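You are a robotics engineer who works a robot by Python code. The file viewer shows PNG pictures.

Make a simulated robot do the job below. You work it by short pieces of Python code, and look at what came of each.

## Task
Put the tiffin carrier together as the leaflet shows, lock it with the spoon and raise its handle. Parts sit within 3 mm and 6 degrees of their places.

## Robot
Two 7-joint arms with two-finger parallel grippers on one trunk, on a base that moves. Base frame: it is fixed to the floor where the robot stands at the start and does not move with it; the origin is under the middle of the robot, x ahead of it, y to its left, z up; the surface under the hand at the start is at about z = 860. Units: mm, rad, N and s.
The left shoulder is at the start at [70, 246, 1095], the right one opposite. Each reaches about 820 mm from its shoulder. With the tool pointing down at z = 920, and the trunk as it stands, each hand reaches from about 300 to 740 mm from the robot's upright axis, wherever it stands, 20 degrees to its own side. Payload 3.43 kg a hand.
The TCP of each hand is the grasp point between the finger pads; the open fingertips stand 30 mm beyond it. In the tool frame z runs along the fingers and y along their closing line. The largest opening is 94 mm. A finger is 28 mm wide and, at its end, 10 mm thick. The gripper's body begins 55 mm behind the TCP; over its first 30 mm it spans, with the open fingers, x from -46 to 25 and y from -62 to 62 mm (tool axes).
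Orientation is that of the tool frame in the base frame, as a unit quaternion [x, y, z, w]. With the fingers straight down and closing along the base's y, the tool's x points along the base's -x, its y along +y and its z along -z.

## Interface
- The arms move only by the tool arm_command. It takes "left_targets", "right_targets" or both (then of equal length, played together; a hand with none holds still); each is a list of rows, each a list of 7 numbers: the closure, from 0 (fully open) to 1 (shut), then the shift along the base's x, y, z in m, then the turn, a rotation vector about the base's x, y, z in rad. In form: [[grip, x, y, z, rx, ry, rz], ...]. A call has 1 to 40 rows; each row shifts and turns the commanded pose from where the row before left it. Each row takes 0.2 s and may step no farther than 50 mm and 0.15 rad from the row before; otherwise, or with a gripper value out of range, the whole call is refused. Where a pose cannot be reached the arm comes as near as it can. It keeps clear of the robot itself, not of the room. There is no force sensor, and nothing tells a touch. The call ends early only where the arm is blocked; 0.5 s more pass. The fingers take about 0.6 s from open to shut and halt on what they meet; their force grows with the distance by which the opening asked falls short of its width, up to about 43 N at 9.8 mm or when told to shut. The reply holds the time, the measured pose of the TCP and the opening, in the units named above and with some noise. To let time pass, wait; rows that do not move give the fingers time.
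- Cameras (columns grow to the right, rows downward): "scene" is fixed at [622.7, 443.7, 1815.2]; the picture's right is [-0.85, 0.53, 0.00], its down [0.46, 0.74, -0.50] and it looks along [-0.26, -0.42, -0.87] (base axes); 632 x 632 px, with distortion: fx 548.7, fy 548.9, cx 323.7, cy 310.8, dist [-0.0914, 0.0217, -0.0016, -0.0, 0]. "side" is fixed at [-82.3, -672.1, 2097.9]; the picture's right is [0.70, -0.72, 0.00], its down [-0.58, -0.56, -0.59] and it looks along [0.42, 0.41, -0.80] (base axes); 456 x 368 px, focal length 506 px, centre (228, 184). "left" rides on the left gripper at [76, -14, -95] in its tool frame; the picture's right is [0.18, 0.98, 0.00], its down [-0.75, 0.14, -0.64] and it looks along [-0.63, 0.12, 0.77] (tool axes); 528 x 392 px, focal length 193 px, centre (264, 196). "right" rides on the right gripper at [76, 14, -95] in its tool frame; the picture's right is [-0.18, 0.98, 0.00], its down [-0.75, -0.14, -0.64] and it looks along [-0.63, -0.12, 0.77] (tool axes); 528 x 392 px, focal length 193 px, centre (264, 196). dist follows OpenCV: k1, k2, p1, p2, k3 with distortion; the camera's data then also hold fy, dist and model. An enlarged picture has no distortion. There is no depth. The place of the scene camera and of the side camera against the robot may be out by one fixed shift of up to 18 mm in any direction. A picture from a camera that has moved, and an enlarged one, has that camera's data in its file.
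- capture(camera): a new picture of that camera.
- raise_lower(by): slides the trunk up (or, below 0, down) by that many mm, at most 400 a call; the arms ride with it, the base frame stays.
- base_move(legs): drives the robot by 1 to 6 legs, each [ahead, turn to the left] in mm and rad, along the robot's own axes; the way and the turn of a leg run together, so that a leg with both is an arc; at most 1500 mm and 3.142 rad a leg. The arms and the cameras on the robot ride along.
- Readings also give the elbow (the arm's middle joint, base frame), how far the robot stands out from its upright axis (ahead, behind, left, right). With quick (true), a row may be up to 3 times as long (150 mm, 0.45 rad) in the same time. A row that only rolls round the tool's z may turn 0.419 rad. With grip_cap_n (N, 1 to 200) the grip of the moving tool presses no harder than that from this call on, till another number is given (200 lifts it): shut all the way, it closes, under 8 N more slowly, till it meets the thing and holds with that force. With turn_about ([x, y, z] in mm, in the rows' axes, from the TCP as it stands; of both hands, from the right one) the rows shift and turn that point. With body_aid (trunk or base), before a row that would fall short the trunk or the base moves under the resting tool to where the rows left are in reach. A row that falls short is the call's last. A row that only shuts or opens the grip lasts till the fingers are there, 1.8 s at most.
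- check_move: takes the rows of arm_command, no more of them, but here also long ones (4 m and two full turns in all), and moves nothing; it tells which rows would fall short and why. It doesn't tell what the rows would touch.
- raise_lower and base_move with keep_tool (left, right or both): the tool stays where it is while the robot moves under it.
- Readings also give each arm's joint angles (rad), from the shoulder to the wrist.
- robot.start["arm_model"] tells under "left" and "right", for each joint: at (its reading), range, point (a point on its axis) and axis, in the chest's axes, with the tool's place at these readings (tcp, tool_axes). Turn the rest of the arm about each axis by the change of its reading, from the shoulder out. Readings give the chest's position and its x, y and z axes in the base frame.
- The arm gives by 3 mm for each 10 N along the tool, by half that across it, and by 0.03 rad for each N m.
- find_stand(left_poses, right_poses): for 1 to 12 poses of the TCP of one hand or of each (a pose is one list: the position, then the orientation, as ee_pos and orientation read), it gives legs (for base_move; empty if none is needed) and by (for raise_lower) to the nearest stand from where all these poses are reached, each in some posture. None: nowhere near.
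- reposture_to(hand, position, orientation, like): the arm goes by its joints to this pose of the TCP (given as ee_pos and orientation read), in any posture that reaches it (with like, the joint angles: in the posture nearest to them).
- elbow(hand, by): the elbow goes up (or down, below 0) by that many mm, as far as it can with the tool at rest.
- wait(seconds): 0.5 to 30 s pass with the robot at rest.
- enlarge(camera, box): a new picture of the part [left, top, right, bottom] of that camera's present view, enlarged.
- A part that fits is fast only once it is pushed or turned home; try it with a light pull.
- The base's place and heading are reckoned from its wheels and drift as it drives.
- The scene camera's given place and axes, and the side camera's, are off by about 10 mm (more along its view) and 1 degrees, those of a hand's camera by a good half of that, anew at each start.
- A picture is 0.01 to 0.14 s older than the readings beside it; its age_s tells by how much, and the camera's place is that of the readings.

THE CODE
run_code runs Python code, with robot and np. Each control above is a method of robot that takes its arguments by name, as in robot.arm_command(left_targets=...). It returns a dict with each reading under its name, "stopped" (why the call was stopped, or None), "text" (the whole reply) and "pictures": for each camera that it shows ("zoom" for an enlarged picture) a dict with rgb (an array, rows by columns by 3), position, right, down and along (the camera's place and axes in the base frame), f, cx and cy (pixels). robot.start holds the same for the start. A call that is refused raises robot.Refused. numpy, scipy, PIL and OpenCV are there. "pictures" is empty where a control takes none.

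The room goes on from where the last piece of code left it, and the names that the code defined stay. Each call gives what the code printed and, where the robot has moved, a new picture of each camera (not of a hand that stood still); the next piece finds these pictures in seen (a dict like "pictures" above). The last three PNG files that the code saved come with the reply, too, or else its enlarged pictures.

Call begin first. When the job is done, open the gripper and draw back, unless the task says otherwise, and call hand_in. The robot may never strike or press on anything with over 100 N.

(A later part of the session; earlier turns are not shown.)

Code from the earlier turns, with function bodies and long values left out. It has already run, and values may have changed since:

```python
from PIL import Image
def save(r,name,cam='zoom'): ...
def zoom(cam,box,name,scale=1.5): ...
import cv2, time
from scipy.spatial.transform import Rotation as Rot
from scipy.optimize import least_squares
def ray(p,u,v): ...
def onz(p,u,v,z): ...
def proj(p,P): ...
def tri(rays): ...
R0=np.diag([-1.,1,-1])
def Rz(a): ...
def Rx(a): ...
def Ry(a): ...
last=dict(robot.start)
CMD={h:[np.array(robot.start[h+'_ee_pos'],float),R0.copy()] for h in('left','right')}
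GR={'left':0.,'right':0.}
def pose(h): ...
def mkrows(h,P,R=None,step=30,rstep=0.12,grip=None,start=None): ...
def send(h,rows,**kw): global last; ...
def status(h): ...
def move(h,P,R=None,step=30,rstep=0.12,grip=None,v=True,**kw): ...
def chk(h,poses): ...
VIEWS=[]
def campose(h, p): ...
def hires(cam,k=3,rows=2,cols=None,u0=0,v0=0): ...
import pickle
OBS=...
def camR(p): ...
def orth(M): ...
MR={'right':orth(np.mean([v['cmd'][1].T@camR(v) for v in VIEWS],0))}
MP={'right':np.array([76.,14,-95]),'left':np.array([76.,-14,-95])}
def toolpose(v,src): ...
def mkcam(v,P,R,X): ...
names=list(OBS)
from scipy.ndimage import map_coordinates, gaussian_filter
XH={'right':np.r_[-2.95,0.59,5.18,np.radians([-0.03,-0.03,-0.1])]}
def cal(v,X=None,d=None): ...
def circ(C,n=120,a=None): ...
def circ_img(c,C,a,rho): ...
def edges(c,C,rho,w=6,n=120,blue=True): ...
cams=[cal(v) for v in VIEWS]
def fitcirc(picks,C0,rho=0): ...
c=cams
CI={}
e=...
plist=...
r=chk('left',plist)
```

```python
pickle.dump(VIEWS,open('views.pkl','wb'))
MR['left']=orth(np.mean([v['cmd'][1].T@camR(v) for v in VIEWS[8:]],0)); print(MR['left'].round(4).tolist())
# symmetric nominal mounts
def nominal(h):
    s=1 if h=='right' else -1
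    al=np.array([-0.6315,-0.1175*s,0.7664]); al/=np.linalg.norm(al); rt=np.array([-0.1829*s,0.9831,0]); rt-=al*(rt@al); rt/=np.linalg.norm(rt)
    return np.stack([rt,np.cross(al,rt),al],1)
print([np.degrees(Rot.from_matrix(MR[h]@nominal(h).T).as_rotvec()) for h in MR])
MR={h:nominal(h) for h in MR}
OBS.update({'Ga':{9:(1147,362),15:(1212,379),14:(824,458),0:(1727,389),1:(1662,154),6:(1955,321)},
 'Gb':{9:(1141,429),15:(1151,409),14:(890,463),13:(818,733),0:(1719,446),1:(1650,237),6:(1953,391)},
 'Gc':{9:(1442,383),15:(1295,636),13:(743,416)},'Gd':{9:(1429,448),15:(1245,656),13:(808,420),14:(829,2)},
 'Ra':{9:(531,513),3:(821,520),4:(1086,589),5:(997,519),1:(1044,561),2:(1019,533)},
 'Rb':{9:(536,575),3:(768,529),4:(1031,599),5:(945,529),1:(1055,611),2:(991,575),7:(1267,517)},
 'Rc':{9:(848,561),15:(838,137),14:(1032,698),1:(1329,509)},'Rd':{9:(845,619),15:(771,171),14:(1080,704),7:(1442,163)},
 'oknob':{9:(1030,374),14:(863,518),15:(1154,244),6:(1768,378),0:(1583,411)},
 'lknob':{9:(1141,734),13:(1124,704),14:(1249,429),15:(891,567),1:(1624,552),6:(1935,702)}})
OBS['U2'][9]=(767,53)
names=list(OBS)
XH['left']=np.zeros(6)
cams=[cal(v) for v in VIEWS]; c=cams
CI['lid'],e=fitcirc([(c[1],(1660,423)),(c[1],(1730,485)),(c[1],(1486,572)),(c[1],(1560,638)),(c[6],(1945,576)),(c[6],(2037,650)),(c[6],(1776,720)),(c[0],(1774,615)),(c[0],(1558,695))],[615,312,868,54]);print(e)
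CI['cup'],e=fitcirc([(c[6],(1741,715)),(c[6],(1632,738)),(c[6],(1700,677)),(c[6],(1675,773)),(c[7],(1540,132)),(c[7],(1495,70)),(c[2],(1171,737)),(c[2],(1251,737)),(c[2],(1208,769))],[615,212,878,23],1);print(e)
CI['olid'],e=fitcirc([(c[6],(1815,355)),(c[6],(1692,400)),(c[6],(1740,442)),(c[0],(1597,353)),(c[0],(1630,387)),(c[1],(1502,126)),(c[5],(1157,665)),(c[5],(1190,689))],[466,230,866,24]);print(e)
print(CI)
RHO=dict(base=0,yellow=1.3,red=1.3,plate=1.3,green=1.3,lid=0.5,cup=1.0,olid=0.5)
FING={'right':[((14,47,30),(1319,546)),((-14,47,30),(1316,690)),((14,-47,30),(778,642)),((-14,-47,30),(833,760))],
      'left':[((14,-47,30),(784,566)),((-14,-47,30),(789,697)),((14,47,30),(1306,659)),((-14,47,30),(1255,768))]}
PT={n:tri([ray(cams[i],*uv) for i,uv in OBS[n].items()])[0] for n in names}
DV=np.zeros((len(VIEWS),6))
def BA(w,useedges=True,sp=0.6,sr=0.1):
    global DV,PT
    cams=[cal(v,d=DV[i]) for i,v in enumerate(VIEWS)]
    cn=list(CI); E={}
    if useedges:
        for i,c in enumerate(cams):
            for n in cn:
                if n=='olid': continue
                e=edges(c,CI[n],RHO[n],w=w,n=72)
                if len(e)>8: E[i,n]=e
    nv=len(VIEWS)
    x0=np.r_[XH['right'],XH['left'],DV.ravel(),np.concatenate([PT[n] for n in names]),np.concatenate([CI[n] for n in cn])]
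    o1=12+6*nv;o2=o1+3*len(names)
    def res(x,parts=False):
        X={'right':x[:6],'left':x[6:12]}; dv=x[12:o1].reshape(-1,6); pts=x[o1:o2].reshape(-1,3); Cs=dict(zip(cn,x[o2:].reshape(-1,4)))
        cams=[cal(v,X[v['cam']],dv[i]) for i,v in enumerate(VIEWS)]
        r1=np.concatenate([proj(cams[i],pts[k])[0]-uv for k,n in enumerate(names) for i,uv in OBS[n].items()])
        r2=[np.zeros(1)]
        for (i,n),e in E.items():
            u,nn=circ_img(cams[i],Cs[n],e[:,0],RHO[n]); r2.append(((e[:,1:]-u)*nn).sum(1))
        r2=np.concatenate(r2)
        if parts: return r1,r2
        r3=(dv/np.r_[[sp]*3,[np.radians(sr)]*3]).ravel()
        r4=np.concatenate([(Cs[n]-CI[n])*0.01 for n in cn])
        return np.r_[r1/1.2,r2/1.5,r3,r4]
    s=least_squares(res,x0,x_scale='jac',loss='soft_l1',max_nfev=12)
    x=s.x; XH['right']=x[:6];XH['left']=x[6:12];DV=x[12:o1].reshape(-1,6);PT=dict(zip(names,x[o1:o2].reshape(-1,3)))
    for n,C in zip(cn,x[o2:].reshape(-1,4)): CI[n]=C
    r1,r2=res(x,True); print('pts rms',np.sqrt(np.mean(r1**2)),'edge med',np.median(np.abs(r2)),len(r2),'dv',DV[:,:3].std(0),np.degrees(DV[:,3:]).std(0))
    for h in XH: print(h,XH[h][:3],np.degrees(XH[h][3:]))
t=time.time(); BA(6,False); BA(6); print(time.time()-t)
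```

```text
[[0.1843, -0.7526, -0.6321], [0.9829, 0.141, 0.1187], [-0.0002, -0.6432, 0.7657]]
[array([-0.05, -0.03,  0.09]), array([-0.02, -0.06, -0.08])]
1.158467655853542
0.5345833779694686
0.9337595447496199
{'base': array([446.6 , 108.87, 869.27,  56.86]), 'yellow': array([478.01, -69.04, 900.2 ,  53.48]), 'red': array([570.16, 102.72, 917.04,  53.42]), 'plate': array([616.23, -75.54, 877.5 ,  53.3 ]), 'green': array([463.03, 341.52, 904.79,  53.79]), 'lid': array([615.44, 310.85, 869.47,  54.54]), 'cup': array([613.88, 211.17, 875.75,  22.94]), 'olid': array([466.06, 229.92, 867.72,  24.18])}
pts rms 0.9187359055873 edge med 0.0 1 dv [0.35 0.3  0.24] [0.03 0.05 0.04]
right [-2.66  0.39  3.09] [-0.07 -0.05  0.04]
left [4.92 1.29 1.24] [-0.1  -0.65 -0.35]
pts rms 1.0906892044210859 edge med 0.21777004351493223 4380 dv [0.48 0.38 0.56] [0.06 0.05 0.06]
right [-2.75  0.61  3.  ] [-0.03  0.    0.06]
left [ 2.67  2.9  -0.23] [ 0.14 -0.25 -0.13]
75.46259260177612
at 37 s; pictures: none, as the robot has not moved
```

```python
BA(3,sp=0.8,sr=0.15)
for n in CI: print(n,CI[n])
for n in PT: print(n,PT[n],end='; ')
print()
for h in XH:
    v=[v for v in VIEWS if v['cam']==h][0]
    def fr(t):
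        c=mkcam(v,np.zeros(3),np.eye(3),np.r_[t,XH[h][3:]])
        return np.concatenate([proj(c,np.array(P)*[13/14,1,1])[0]-uv for P,uv in FING[h]])
    s=least_squares(fr,XH[h][:3]); print(h,s.x,s.fun)
for i,v in enumerate(VIEWS):
    P,R=toolpose(v,'cam'); T=P+DV[i,:3]; Rt=Rot.from_rotvec(DV[i,3:]).as_matrix()@R
    print(i,'true-cam',DV[i,:3],'true-cmd',T-v['cmd'][0],'true-read',T-v['tool'][0],np.degrees(DV[i,3:]),np.degrees(Rot.from_matrix(Rt@v['cmd'][1].T).as_rotvec()))
```

```text
pts rms 1.0962547539281118 edge med 0.216231577926001 4338 dv [0.52 0.39 0.62] [0.07 0.07 0.06]
right [-2.64  0.46  3.37] [-0.06 -0.03  0.06]
left [ 2.72  2.77 -0.05] [ 0.12 -0.27 -0.11]
base [447.07 109.78 870.73  57.08]
yellow [477.68 -69.6  900.99  53.61]
red [571.03 103.17 917.    53.66]
plate [616.82 -76.62 877.17  53.66]
green [463.67 340.59 907.26  53.53]
lid [617.5  312.02 869.09  54.47]
cup [615.   211.65 876.31  22.94]
olid [466.06 229.92 867.72  24.18]
Ya [415.3  -81.53 896.35]; Yb [415.31 -56.68 896.18]; Yc [540.24 -82.64 894.97]; Yd [540.47 -57.81 895.04]; U1 [ 446.59   50.1  1059.27]; U2 [ 446.96  169.64 1059.69]; tip [ 377.89 -174.53  863.94]; b1 [722.44 -53.14 885.1 ]; b2 [722.28 -11.24 885.33]; b3 [743.67  -9.86 916.01]; b4 [742.7  -53.05 918.66]; r1 [715.3  -94.97 871.94]; r2 [714.61  30.44 872.75]; r3 [748.7   30.79 930.15]; r4 [749.04 -94.81 931.32]; Ga [458.57 275.92 899.88]; Gb [483.29 279.18 900.25]; Gc [443.64 400.76 902.88]; Gd [467.97 404.74 901.22]; Ra [559.22  40.03 910.77]; Rb [584.46  40.36 910.4 ]; Rc [557.72 165.7  909.29]; Rd [582.49 166.22 908.41]; oknob [466.85 230.85 874.82]; lknob [617.3  311.7  884.81]; 
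right [-4.48 -0.01  4.54] [ 1.64  4.52 -0.04 -6.09 -0.46  2.55 -1.44 -1.8 ]
left [1.28 2.43 1.57] [-0.73  3.1  -0.31 -1.92 -0.19 -0.27  1.42 -1.38]
0 true-cam [ 0.29 -0.67 -0.17] true-cmd [-0.81 -1.7  -0.29] true-read [-1.31  1.   -0.49] [-0.03 -0.04  0.03] [ 0.02 -0.19 -0.13]
1 true-cam [1.13 0.39 0.3 ] true-cmd [ 0.58 -2.02 -0.48] true-read [ 0.78  0.38 -0.18] [ 0.07  0.16 -0.03] [-0.05  0.24 -0.11]
2 true-cam [-0.85 -0.09  0.43] true-cmd [ 0.22 -2.07 -0.83] true-read [ 0.32 -1.77 -1.23] [ 0.05 -0.16  0.05] [ 0.14 -0.06 -0.09]
3 true-cam [ 0.33  0.41 -0.22] true-cmd [ 0.26 -2.32 -0.14] true-read [-0.44  0.58 -0.24] [ 0.   -0.02 -0.11] [0.08 0.05 0.07]
4 true-cam [ 0.18 -0.68  0.44] true-cmd [-0.56 -1.04 -1.04] true-read [-0.26  0.26 -1.24] [-0.07  0.06 -0.06] [-0.19  0.18  0.05]
5 true-cam [-0.16  0.03 -0.47] true-cmd [ 1.79 -2.25 -0.97] true-read [ 0.29 -0.55  0.23] [ 0.02 -0.08  0.06] [-0.01  0.15 -0.17]
6 true-cam [-0.32 -0.23 -0.51] true-cmd [ 1.79 -0.95 -0.12] true-read [ 0.69 -0.45 -0.02] [ 0.07 -0.02  0.  ] [ 0.01 -0.08 -0.16]
7 true-cam [0.31 0.23 0.24] true-cmd [ 1.34 -0.76 -0.56] true-read [-0.16 -0.86 -0.86] [ 0.01  0.04 -0.  ] [-0.12 -0.06 -0.18]
8 true-cam [-0.2   0.26 -0.73] true-cmd [ 0.32 -0.63 -2.95] true-read [-0.68 -0.63 -1.85] [-0.08 -0.05 -0.06] [ 0.04 -0.01  0.02]
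9 true-cam [-0.22  0.5  -0.06] true-cmd [ 0.08 -0.51 -1.91] true-read [ 0.08 -0.21 -1.31] [0.02 0.01 0.04] [-0.06 -0.18  0.1 ]
10 true-cam [ 0.42  0.1  -1.63] true-cmd [-0.75 -0.28 -2.68] true-read [-0.15 -0.88 -1.58] [0.06 0.07 0.04] [ 0.13 -0.02  0.19]
11 true-cam [-0.24 -0.05  0.58] true-cmd [ 0.01  0.99 -2.55] true-read [-0.29 -0.21 -0.95] [-0.06 -0.07 -0.08] [0.11 0.21 0.02]
12 true-cam [-0.95  0.51 -0.55] true-cmd [-0.82  0.89 -1.98] true-read [-0.62 -0.21 -1.08] [ 0.05 -0.01 -0.09] [-0.11 -0.25  0.08]
13 true-cam [ 0.63 -0.69  0.47] true-cmd [ 0.51  0.86 -1.21] true-read [-0.19 -0.94 -1.31] [-0.1  -0.    0.02] [-0.23  0.11  0.24]
14 true-cam [-0.4  -0.21  0.22] true-cmd [ 0.56  1.15 -1.64] true-read [ 0.16  0.75 -2.24] [0.18 0.01 0.05] [ 0.16 -0.01  0.01]
15 true-cam [ 0.07 -0.05  0.98] true-cmd [ 0.11  0.85 -2.61] true-read [ 0.11 -0.55 -1.61] [ 0.02 -0.    0.07] [ 0.25 -0.03  0.06]
at 37 s; pictures: none, as the robot has not moved
```

```python
cams=[cal(v,d=DV[i]) for i,v in enumerate(VIEWS)]
def T(**kw): pass
def tp(d): 
    X,e=tri([ray(cams[i],*uv) for i,uv in d.items()]); return X.round(1),np.round(e,1)
print('grip -y',tp({1:(1161,588),6:(1618,627),7:(1230,462),9:(412,389)}))
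print('grip +y',tp({6:(1849,591),7:(1336,230),9:(648,435)}))
print('pin1',tp({1:(935,347),6:(1470,343),3:(1087,630),2:(1258,368)}))
print('pin2',tp({9:(832,93),1:(1611,200),0:(1733,549)}))
def ony(c,u,v,y):
    o,d=ray(c,u,v); return o+d*(y-o[1])/d[1]
def onx(c,u,v,x):
    o,d=ray(c,u,v); return o+d*(x-o[0])/d[0]
print('U2 inner face', [ony(cams[1],*uv,167.7).round(1) for uv in [(1573,150),(1547,272),(1514,173),(1526,174),(1502,250),(1514,251),(1581,192),(1572,240)]])
print('U1 inner face', [ony(cams[7],*uv,52).round(1) for uv in [(871,501),(950,526),(897,476),(944,489),(894,483),(942,497),(887,519),(921,530)]])
move('left',[520,260,1140],Rz(60)@R0)
Rp=Rz(90.8)@R0; Rq=Rz(-90)@R0
chk('left',[([625,104,1150],Rp),([625,104,925],Rp),([660,104,945],Rp),([660,104,1150],Rp),([550,110,1150],R0),([393,110,1150],Rq),([393,110,925],Rq)]);
chk('right',[([625,104,1150],Rq),([625,104,925],Rq),([660,104,945],Rq),([660,104,1150],Rq)]);
```

```text
grip -y (array([ 520.4,   83.3, 1035.4]), array([0.9, 0.8, 1.2, 1.2]))
grip +y (array([ 520.2,  136.6, 1036.2]), array([0.8, 1.2, 0.9]))
pin1 (array([ 446.2,   39.6, 1048.4]), array([0.6, 0.5, 0.3, 0.7]))
pin2 (array([ 446.6,  180. , 1047.9]), array([0.3, 0.4, 0.5]))
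U2 inner face [array([ 436.6,  167.7, 1054.2]), array([ 456.3,  167.7, 1052.9]), array([ 440.6,  167.7, 1031.6]), array([ 440.6,  167.7, 1037.1]), array([ 454.4,  167.7, 1031.4]), array([ 454.1,  167.7, 1037.2]), array([ 442.7,  167.7, 1059.9]), array([ 450.2,  167.7, 1060.1])]
U1 inner face [array([ 437.7,   52. , 1055. ]), array([ 457.2,   52. , 1054.3]), array([ 440.7,   52. , 1034.2]), array([ 453.1,   52. , 1032.1]), array([ 440.8,   52. , 1039.4]), array([ 453.3,   52. , 1038. ]), array([ 442.8,   52. , 1062. ]), array([ 450.9,   52. , 1062. ])]
left pos [ 520.4  261.8 1138.7] err [ 0.4  1.8 -1.3] rot err deg [ 0.16 -0.04 -0.16] open 93.9 q [ 2.82 -0.14 -0.18  1.45  0.69 -1.67  1.39]
left hand would fall short: row 4, 5 (row 4: the arm is stretched; short by 83.0 mm and 0.0 rad; another posture of the arm reaches the last pose; with body_aid the robot looks for a place from which the rows are in reach)
right hand would fall short: row 1, 2, 3, 4 (row 1: the arm is stretched; short by 98.0 mm and 0.471 rad; no clear posture reaches the last pose from here; it does with the base 200.0 mm ahead and 0.0 to the left; with body_aid the robot looks for a place from which the rows are in reach)
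at 37 s; pictures: scene, side
```

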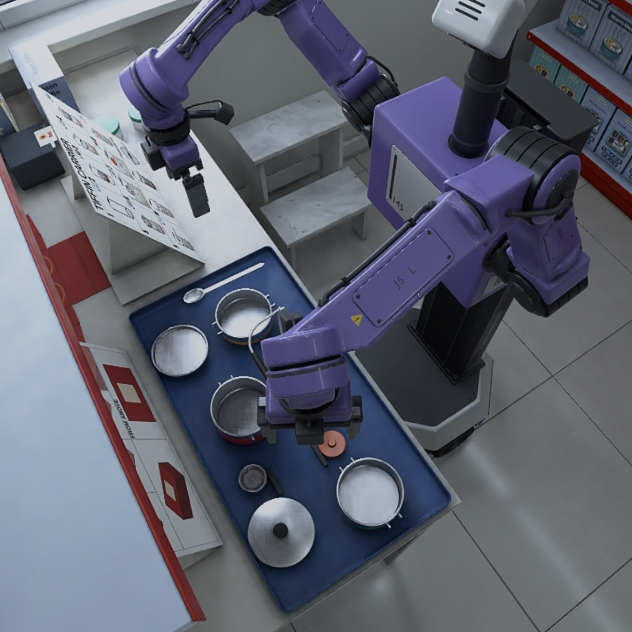

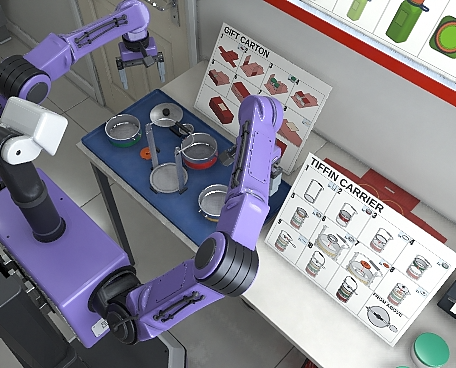

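```python
CMD['left'][0]=CMD['left'][0]+[0,0.4,-2.2]; CMD['right'][0]=CMD['right'][0]+[0.6,-1.6,-0.55]
def G(mm): return 1-mm/94
def grip(h,g,**kw):
    GR[h]=g; send(h,[[g,0,0,0,0,0,0]],**kw); print('opening',last[h+'_opening'])
def shot(h,k=4,rows=2,cols=None,u0=0,v0=0):
    v=hires(h,k,rows,cols,u0,v0); c=cal(v); c['v']=v
    P,R=toolpose(v,'cam'); c['P']=(P+v['tool'][0])/2; c['R']=R
    return c
def draw(c,name,curves=(),pts=(),crop=None,scale=1):
    im=c['rgb'].copy()
    if scale!=1: im=cv2.resize(im,None,fx=scale,fy=scale,interpolation=cv2.INTER_CUBIC)
    for cu in curves:
        for u in proj(c,cu)*scale:
            if np.all(np.abs(u)<1e4): cv2.circle(im,(int(u[0]),int(u[1])),1,(255,0,255),-1)
    for P in pts:
        u=proj(c,P)[0]*scale; cv2.drawMarker(im,(int(u[0]),int(u[1])),(0,255,0),cv2.MARKER_CROSS,10,1)
    if crop: l,t,r,b=[int(x*scale) for x in crop]; im=im[t:b,l:r]
    Image.fromarray(im).save(name)
move('left',[610,200,1120],Rp,grip=G(30))
move('left',[623.6,103.9,1080],Rp)
print(last['left_elbow'])
move('left',[623.6,103.9,975],Rp,step=20)
print(last['left_elbow'])
c=shot('left',3,2); draw(c,'a.png',[circ(CI['red'])],[PT[n] for n in('Ra','Rb','Rc','Rd')])
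```

```text
left pos [ 609.6  201.3 1119.6] err [-0.4  1.3 -0.4] rot err deg [0.16 0.33 0.17] open 29.9 q [ 2.44 -0.2  -0.2   0.94  0.87 -1.86  2.14]
left pos [ 622.9  105.9 1080.8] err [-0.7  2.   0.8] rot err deg [ 0.16  0.33 -0.07] open 29.9 q [ 2.32 -0.25  0.03  0.8   0.72 -1.82  2.35]
[295.0, 172.1, 1262.8]
left pos [623.  105.  977.7] err [-0.6  1.1  2.7] rot err deg [ 0.08  0.24 -0.07] open 29.9 q [ 2.25 -0.22  0.12  1.    0.47 -1.46  2.24]
[307.1, 179.0, 1252.8]
at 42 s; pictures: scene, left, side, a.png
```

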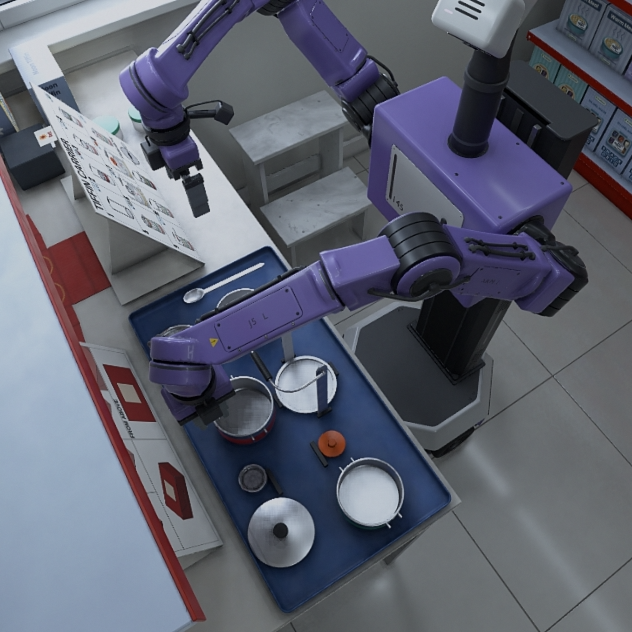

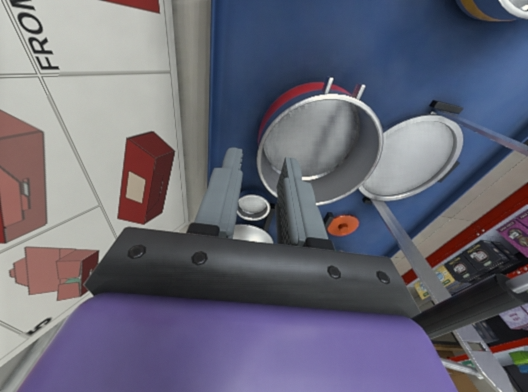

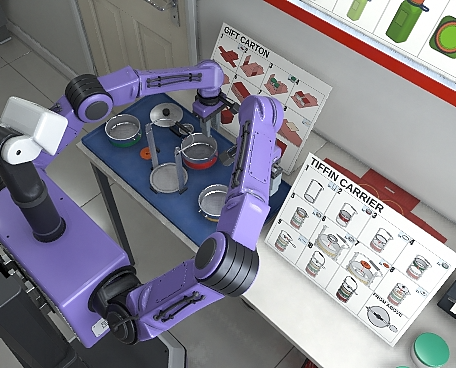

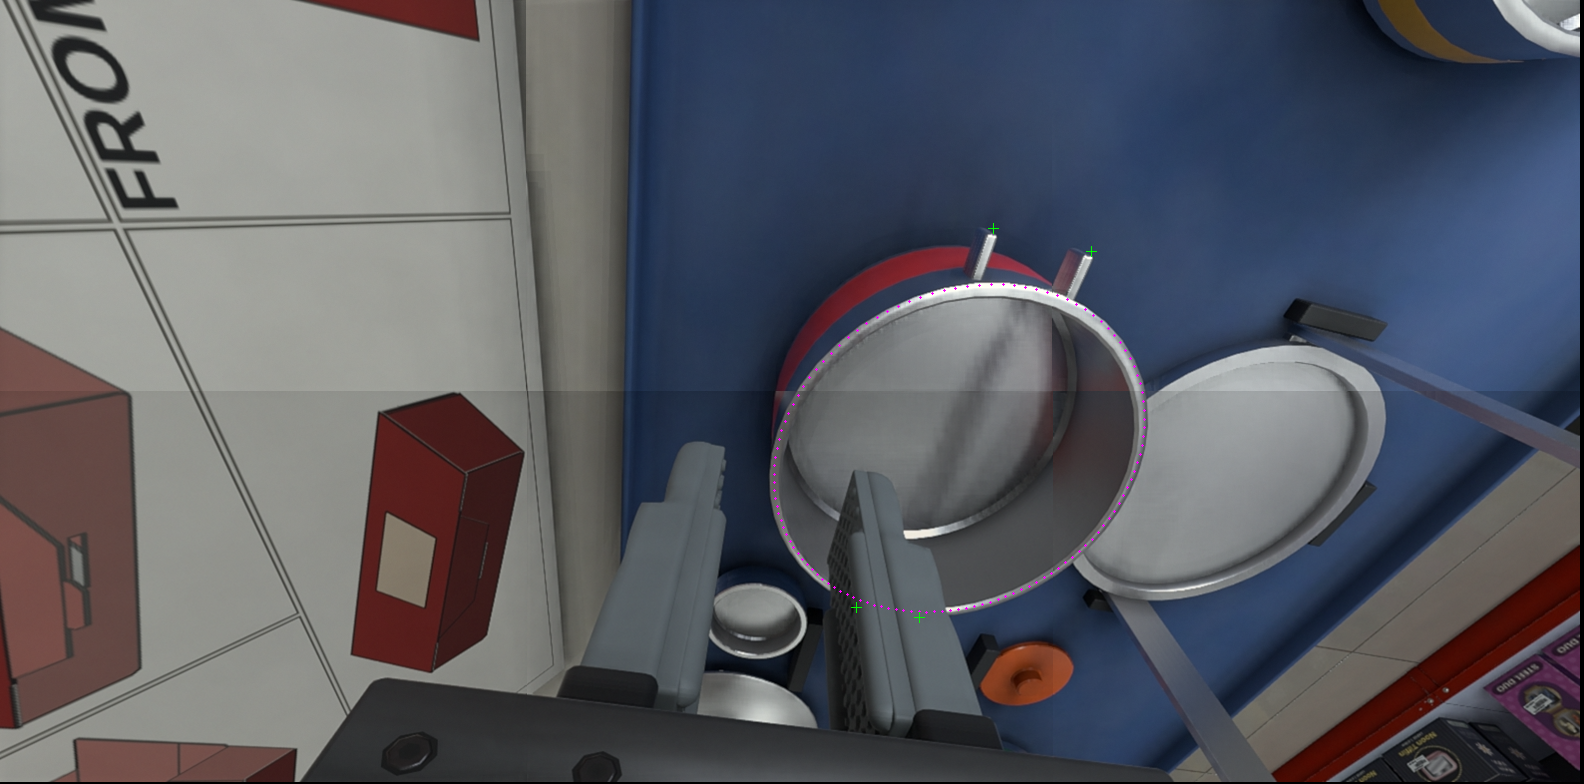

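```python
def fitC(c,C,rho,w=8,freez=True,blue=True,n=120):
    C=np.array(C,float)
    for ww in (w,3):
        e=edges(c,C,rho,w=ww,n=n,blue=blue)
        def f(x):
            CC=C.copy(); CC[:len(x)]=x; u,nn=circ_img(c,CC,e[:,0],rho); return ((e[:,1:]-u)*nn).sum(1)
        s=least_squares(f,C[:3 if freez else 2],loss='soft_l1',f_scale=0.5); C[:len(s.x)]=s.x
    return C,len(e),float(np.median(np.abs(s.fun)))
def rel(c,name,freez=True,C=None):
    C0=CI[name] if C is None else C
    C,n,m=fitC(c,C0,RHO[name],freez=freez)
    P,R=toolpose(c['v'],'cam'); true=P-(C[:3]-C0[:3])
    print(name,'fit',C,n,round(m,2),'camP',P,'=> tool in model frame',true,' minus cmd',true-CMD[c['v']['cam']][0]); return true
rel(c,'red');rel(c,'red',False);rel(c,'base')
move('left',[623.9,103.0,929],Rp,step=12)
c=shot('left',3,2); draw(c,'a.png',[circ(CI['red'])],[PT[n] for n in('Ra','Rb','Rc','Rd')]);rel(c,'red');rel(c,'red',False)
print(last['left_elbow'])
```

```text
red fit [570.84 104.17 916.6   53.66] 66 0.33 camP [623.79 105.34 974.77] => tool in model frame [623.98 104.34 975.18]  minus cmd [0.38 0.44 0.18]
red fit [570.91 104.09 917.    53.66] 66 0.37 camP [623.79 105.34 974.77] => tool in model frame [623.91 104.42 974.77]  minus cmd [ 0.31  0.52 -0.23]
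base fit [446.92 111.08 870.32  57.08] 65 0.15 camP [623.79 105.34 974.77] => tool in model frame [623.94 104.04 975.18]  minus cmd [0.34 0.14 0.18]
left pos [624.6 104.6 929.6] err [0.7 1.6 0.6] rot err deg [ 0.16  0.33 -0.07] open 29.9 q [ 2.18 -0.23  0.1   1.02  0.44 -1.35  2.19]
red fit [570.8  103.35 916.19  53.66] 51 0.6 camP [625.07 104.01 927.48] => tool in model frame [625.3  103.84 928.3 ]  minus cmd [ 1.4   0.84 -0.7 ]
red fit [570.93 103.21 917.    53.66] 52 0.54 camP [625.07 104.01 927.48] => tool in model frame [625.17 103.97 927.48]  minus cmd [ 1.27  0.97 -1.52]
[313.9, 176.7, 1234.2]
at 43 s; pictures: scene, left, side, a.png
```

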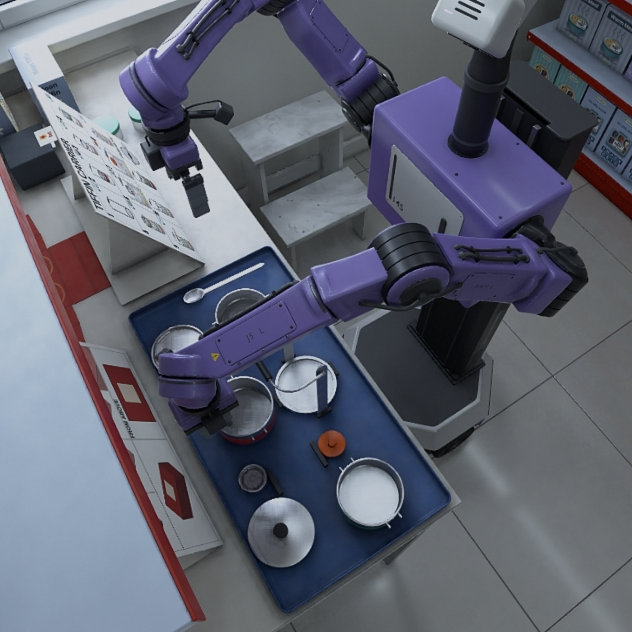

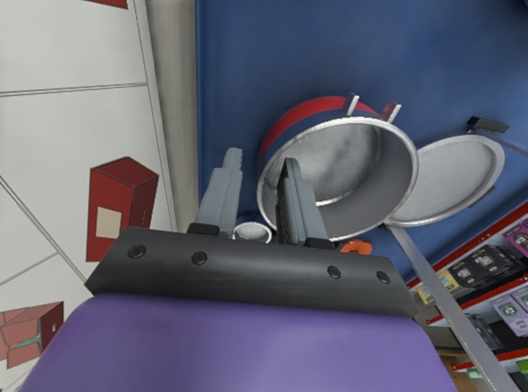

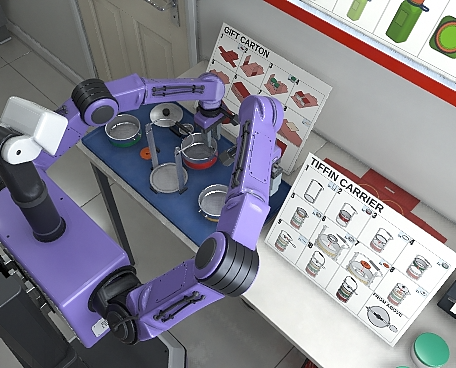

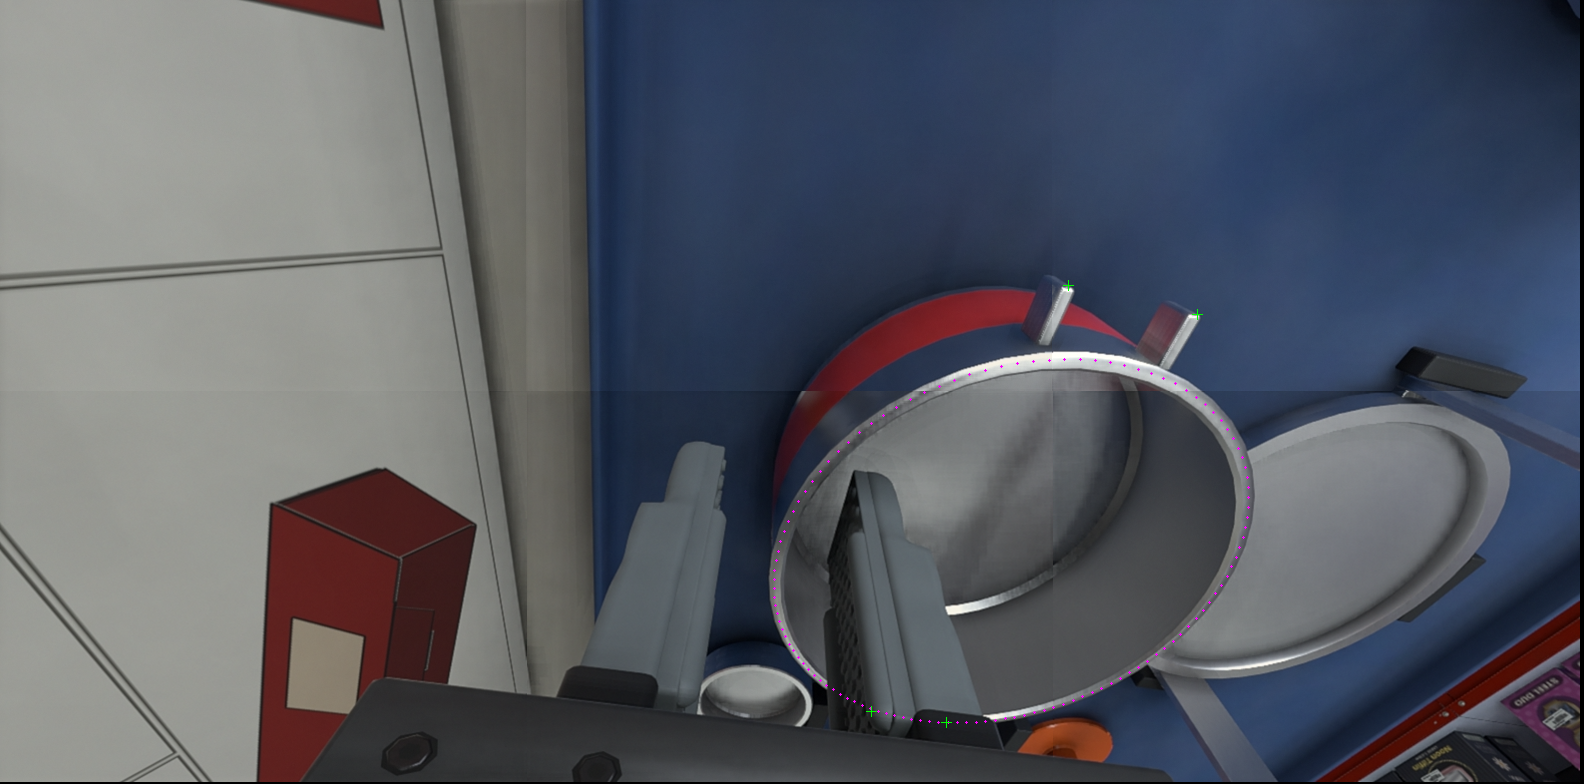

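```python
def toolcam(c):
    v=c['v']; t=mkcam(v,np.zeros(3),np.eye(3),XH[v['cam']]); t['rgb']=c['rgb']; return t
def localcam(t,o,Rm):
    return dict(t,position=Rm.T@(t['position']-o),right=Rm.T@t['right'],down=Rm.T@t['down'],along=Rm.T@t['along'])
def inhand(c,o0,Rr=53.66,rho=1.3,w=10,R0_=None,blue=True,name=None,crop=None):
    # rim pose in the tool frame; local z is up (-tool z)
    t=toolcam(c); B=np.diag([-1.,1,-1]); x=np.r_[o0,0,0] if R0_ is None else np.r_[o0,R0_]
    C=np.array([0,0,0,Rr])
    mk=lambda x: localcam(t,x[:3],Rot.from_rotvec([x[3],x[4],0]).as_matrix()@B)
    for ww in (w,4,3):
        e=edges(mk(x),C,rho,w=ww,n=180,blue=blue)
        def f(x):
            u,nn=circ_img(mk(x),C,e[:,0],rho); return ((e[:,1:]-u)*nn).sum(1)
        s=least_squares(f,x,loss='soft_l1',f_scale=0.5,x_scale=[1,1,1,.02,.02]); x=s.x
    print('in hand: centre',x[:3],'tilt deg (tool x,y)',np.degrees(x[3:]),len(e),round(float(np.median(np.abs(s.fun))),2))
    L=mk(x)
    if name: 
        im=c['rgb'].copy()
        for u in proj(L,circ(C)): cv2.circle(im,(int(u[0]),int(u[1])),1,(255,0,255),-1)
        for u in e[:,1:]: cv2.circle(im,(int(u[0]),int(u[1])),1,(0,255,0),-1)
        if crop: im=im[crop[1]:crop[3],crop[0]:crop[2]]
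        Image.fromarray(im).save(name)
    return x,L
x0,L0=inhand(c,[0,54,11])
move('left',[622.5,103.0,929],Rp)
grip('left',1.0)
c=shot('left',3,2); x,L=inhand(c,[0,53,11])
move('left',[622.5,103.0,945],Rp,step=6)
c=shot('left',3,2); x,L=inhand(c,x[:3],name='a.png')
```

```text
in hand: centre [-0.09 54.15 11.34] tilt deg (tool x,y) [0.59 0.44] 77 0.22
left pos [623.  103.8 929.9] err [0.5 0.8 0.9] rot err deg [ 0.08  0.24 -0.07] open 29.9 q [ 2.19 -0.24  0.1   1.04  0.44 -1.34  2.19]
opening 4.6
in hand: centre [-0.58 53.05 11.91] tilt deg (tool x,y) [0.43 0.32] 55 0.21
left pos [623.3 103.7 945.7] err [0.8 0.7 0.7] rot err deg [ 0.16  0.16 -0.07] open 4.6 q [ 2.21 -0.23  0.1   1.03  0.45 -1.38  2.2 ]
in hand: centre [-0.57 53.03 11.85] tilt deg (tool x,y) [0.42 0.31] 38 0.21
at 45 s; pictures: scene, left, side, a.png
```

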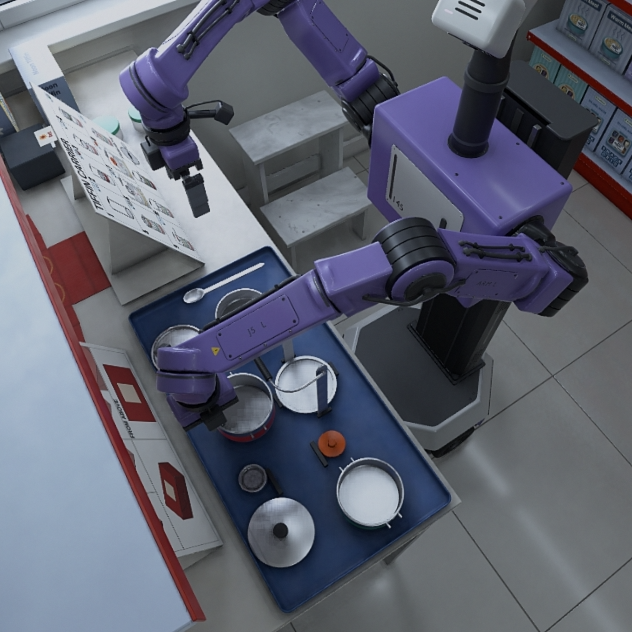

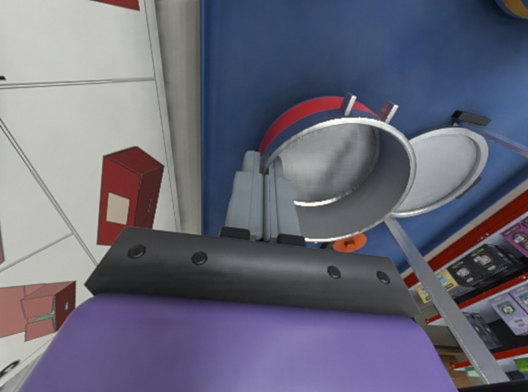

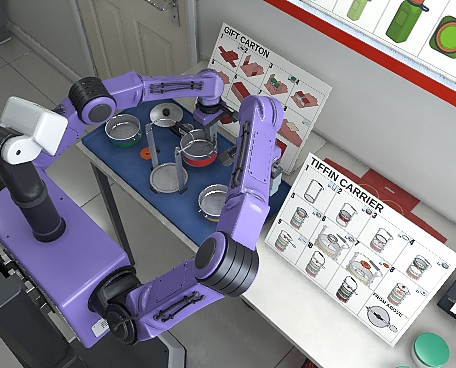

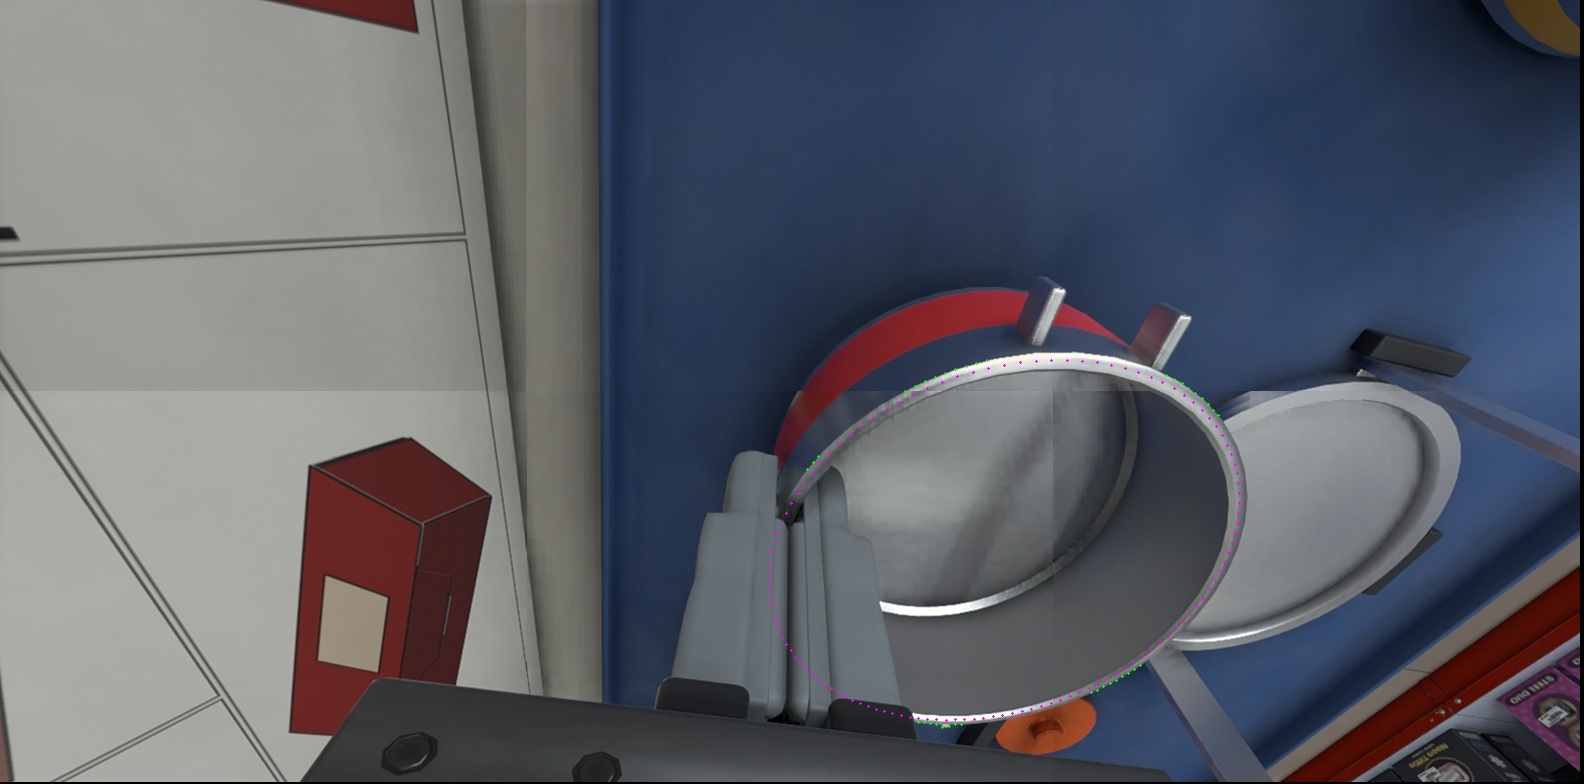

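```python
def lugyaw(L,uvs,z=-6.3):
    P=[onz(L,*uv,z) for uv in uvs]; m=(P[0]+P[1])/2
    a=np.degrees(np.arctan2(m[1],m[0])); print('lugs',P,'mid angle',a,'radius',np.hypot(*m[:2])); return a
lugyaw(L,[(1061,288),(1187,316)])
move('left',[640,103,985],Rp,step=15)
move('left',[630,260,990],Rp)
move('left',[570,270,1165],Rp)
move('left',[470,240,1165],R0)
move('left',[394,200,1165],Rq)
move('left',[394,109.8,1150],Rq,step=20)
print(last['left_elbow'])
c=shot('left',3,2); x,L=inhand(c,x[:3],name='a.png')
```

```text
lugs [array([-62.92, -12.39,  -6.3 ]), array([-62.84,  12.63,  -6.3 ])] mid angle 179.88947477178738 radius 62.87615918395359
left pos [640.6 103.6 985.6] err [0.6 0.6 0.6] rot err deg [ 0.08  0.24 -0.07] open 4.6 q [ 2.18 -0.21  0.11  0.85  0.49 -1.57  2.28]
left pos [630.8 260.9 990.8] err [0.8 0.9 0.8] rot err deg [-0.    0.16 -0.07] open 4.6 q [ 2.3   0.03 -0.01  1.07  0.4  -1.45  1.98]
left pos [ 568.4  272.3 1166.1] err [-1.6  2.3  1.1] rot err deg [-0.    0.16 -0.07] open 4.6 q [ 2.64  0.05 -0.01  1.1   0.55 -1.87  2.15]
left pos [ 470.4  242.3 1166. ] err [0.4 2.3 1. ] rot err deg [ 0.   -0.23  0.23] open 4.6 q [ 2.94  0.4   0.38  1.6   0.12 -1.8   0.93]
left pos [ 395.   201.3 1165.7] err [1.  1.3 0.7] rot err deg [0.08 0.08 0.16] open 4.6 q [ 2.63  0.86  1.11  1.88 -0.06 -2.2   0.14]
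left pos [ 394.4  112.9 1150.3] err [0.4 3.1 0.3] rot err deg [-0.    0.16  0.24] open 4.6 q [ 2.55  0.63  1.19  1.83 -0.11 -2.01  0.17]
[216.1, 396.6, 1297.2]
in hand: centre [ 0.35 51.05  3.14] tilt deg (tool x,y) [ 0.83 -5.76] 9 0.1
at 58 s; pictures: scene, left, side, a.png
```

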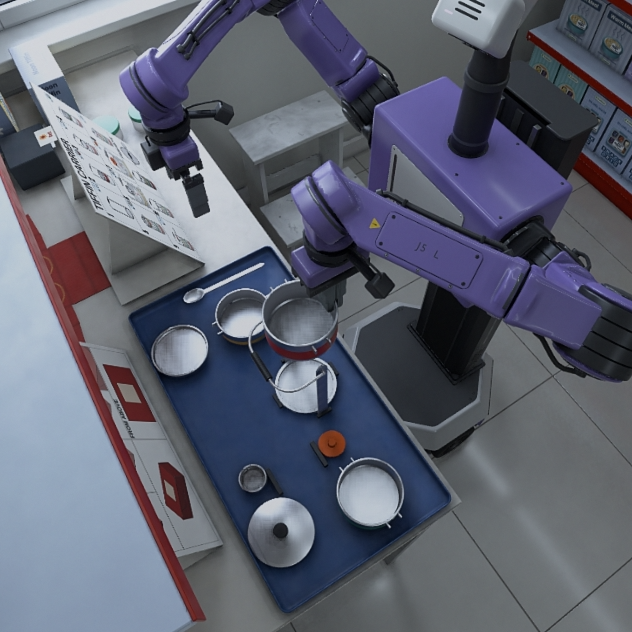

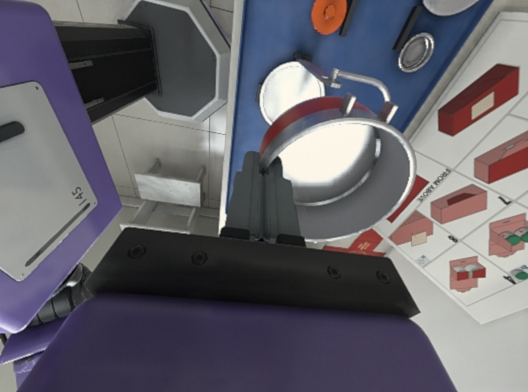

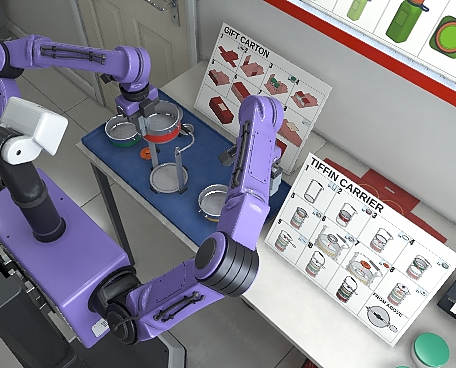

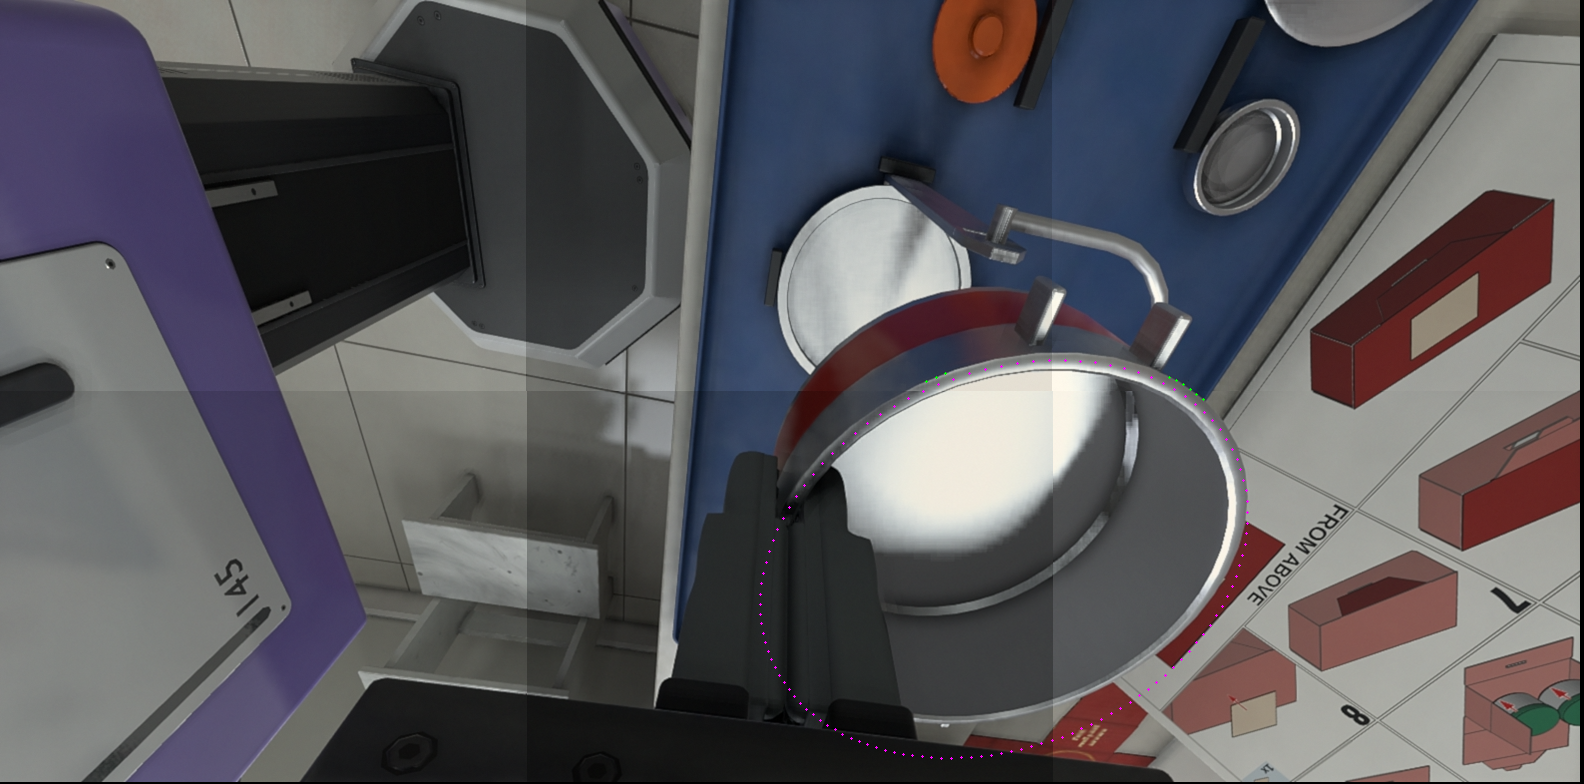

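```python
t=rel(c,'base',False); rel(c,'cup',False)
print('U2 seen',onz(c,1006,258,1059.6),'model',PT['U2'])
move('left',[393.6,108.3,1132],Rq,step=10)
c=shot('left',3,2); t=rel(c,'base',False); rel(c,'cup',False)
draw(c,'a.png',[circ(CI['base'])],[PT['U2']],crop=(700,50,1400,550),scale=2)
p=zoom('scene',[245,270,355,380],'b.png')
p=zoom('side',[130,90,206,152],'c.png',2)
```

```text
base fit [448.37 108.69 870.73  57.08] 38 0.05 camP [ 394.59  111.28 1149.  ] => tool in model frame [ 393.29  112.36 1149.  ]  minus cmd [-0.71  2.56 -1.  ]
cup fit [616.4  210.55 876.31  22.94] 98 0.25 camP [ 394.59  111.28 1149.  ] => tool in model frame [ 393.2   112.38 1149.  ]  minus cmd [-0.8   2.58 -1.  ]
U2 seen [ 448.92  167.8  1059.6 ] model [ 446.96  169.64 1059.69]
left pos [ 394.9  110.3 1130.3] err [ 1.3  2.  -1.7] rot err deg [-0.    0.16  0.24] open 4.6 q [ 2.52  0.64  1.19  1.88 -0.17 -1.95  0.16]
base fit [447.35 109.62 870.73  57.08] 34 0.03 camP [ 395.09  110.39 1129.15] => tool in model frame [ 394.81  110.55 1129.15]  minus cmd [ 1.21  2.25 -2.85]
cup fit [614.39 211.3  876.31  22.94] 101 0.23 camP [ 395.09  110.39 1129.15] => tool in model frame [ 395.7   110.75 1129.15]  minus cmd [ 2.1   2.45 -2.85]
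at 59 s; pictures: scene, left, side, a.png, b.png, c.png
```

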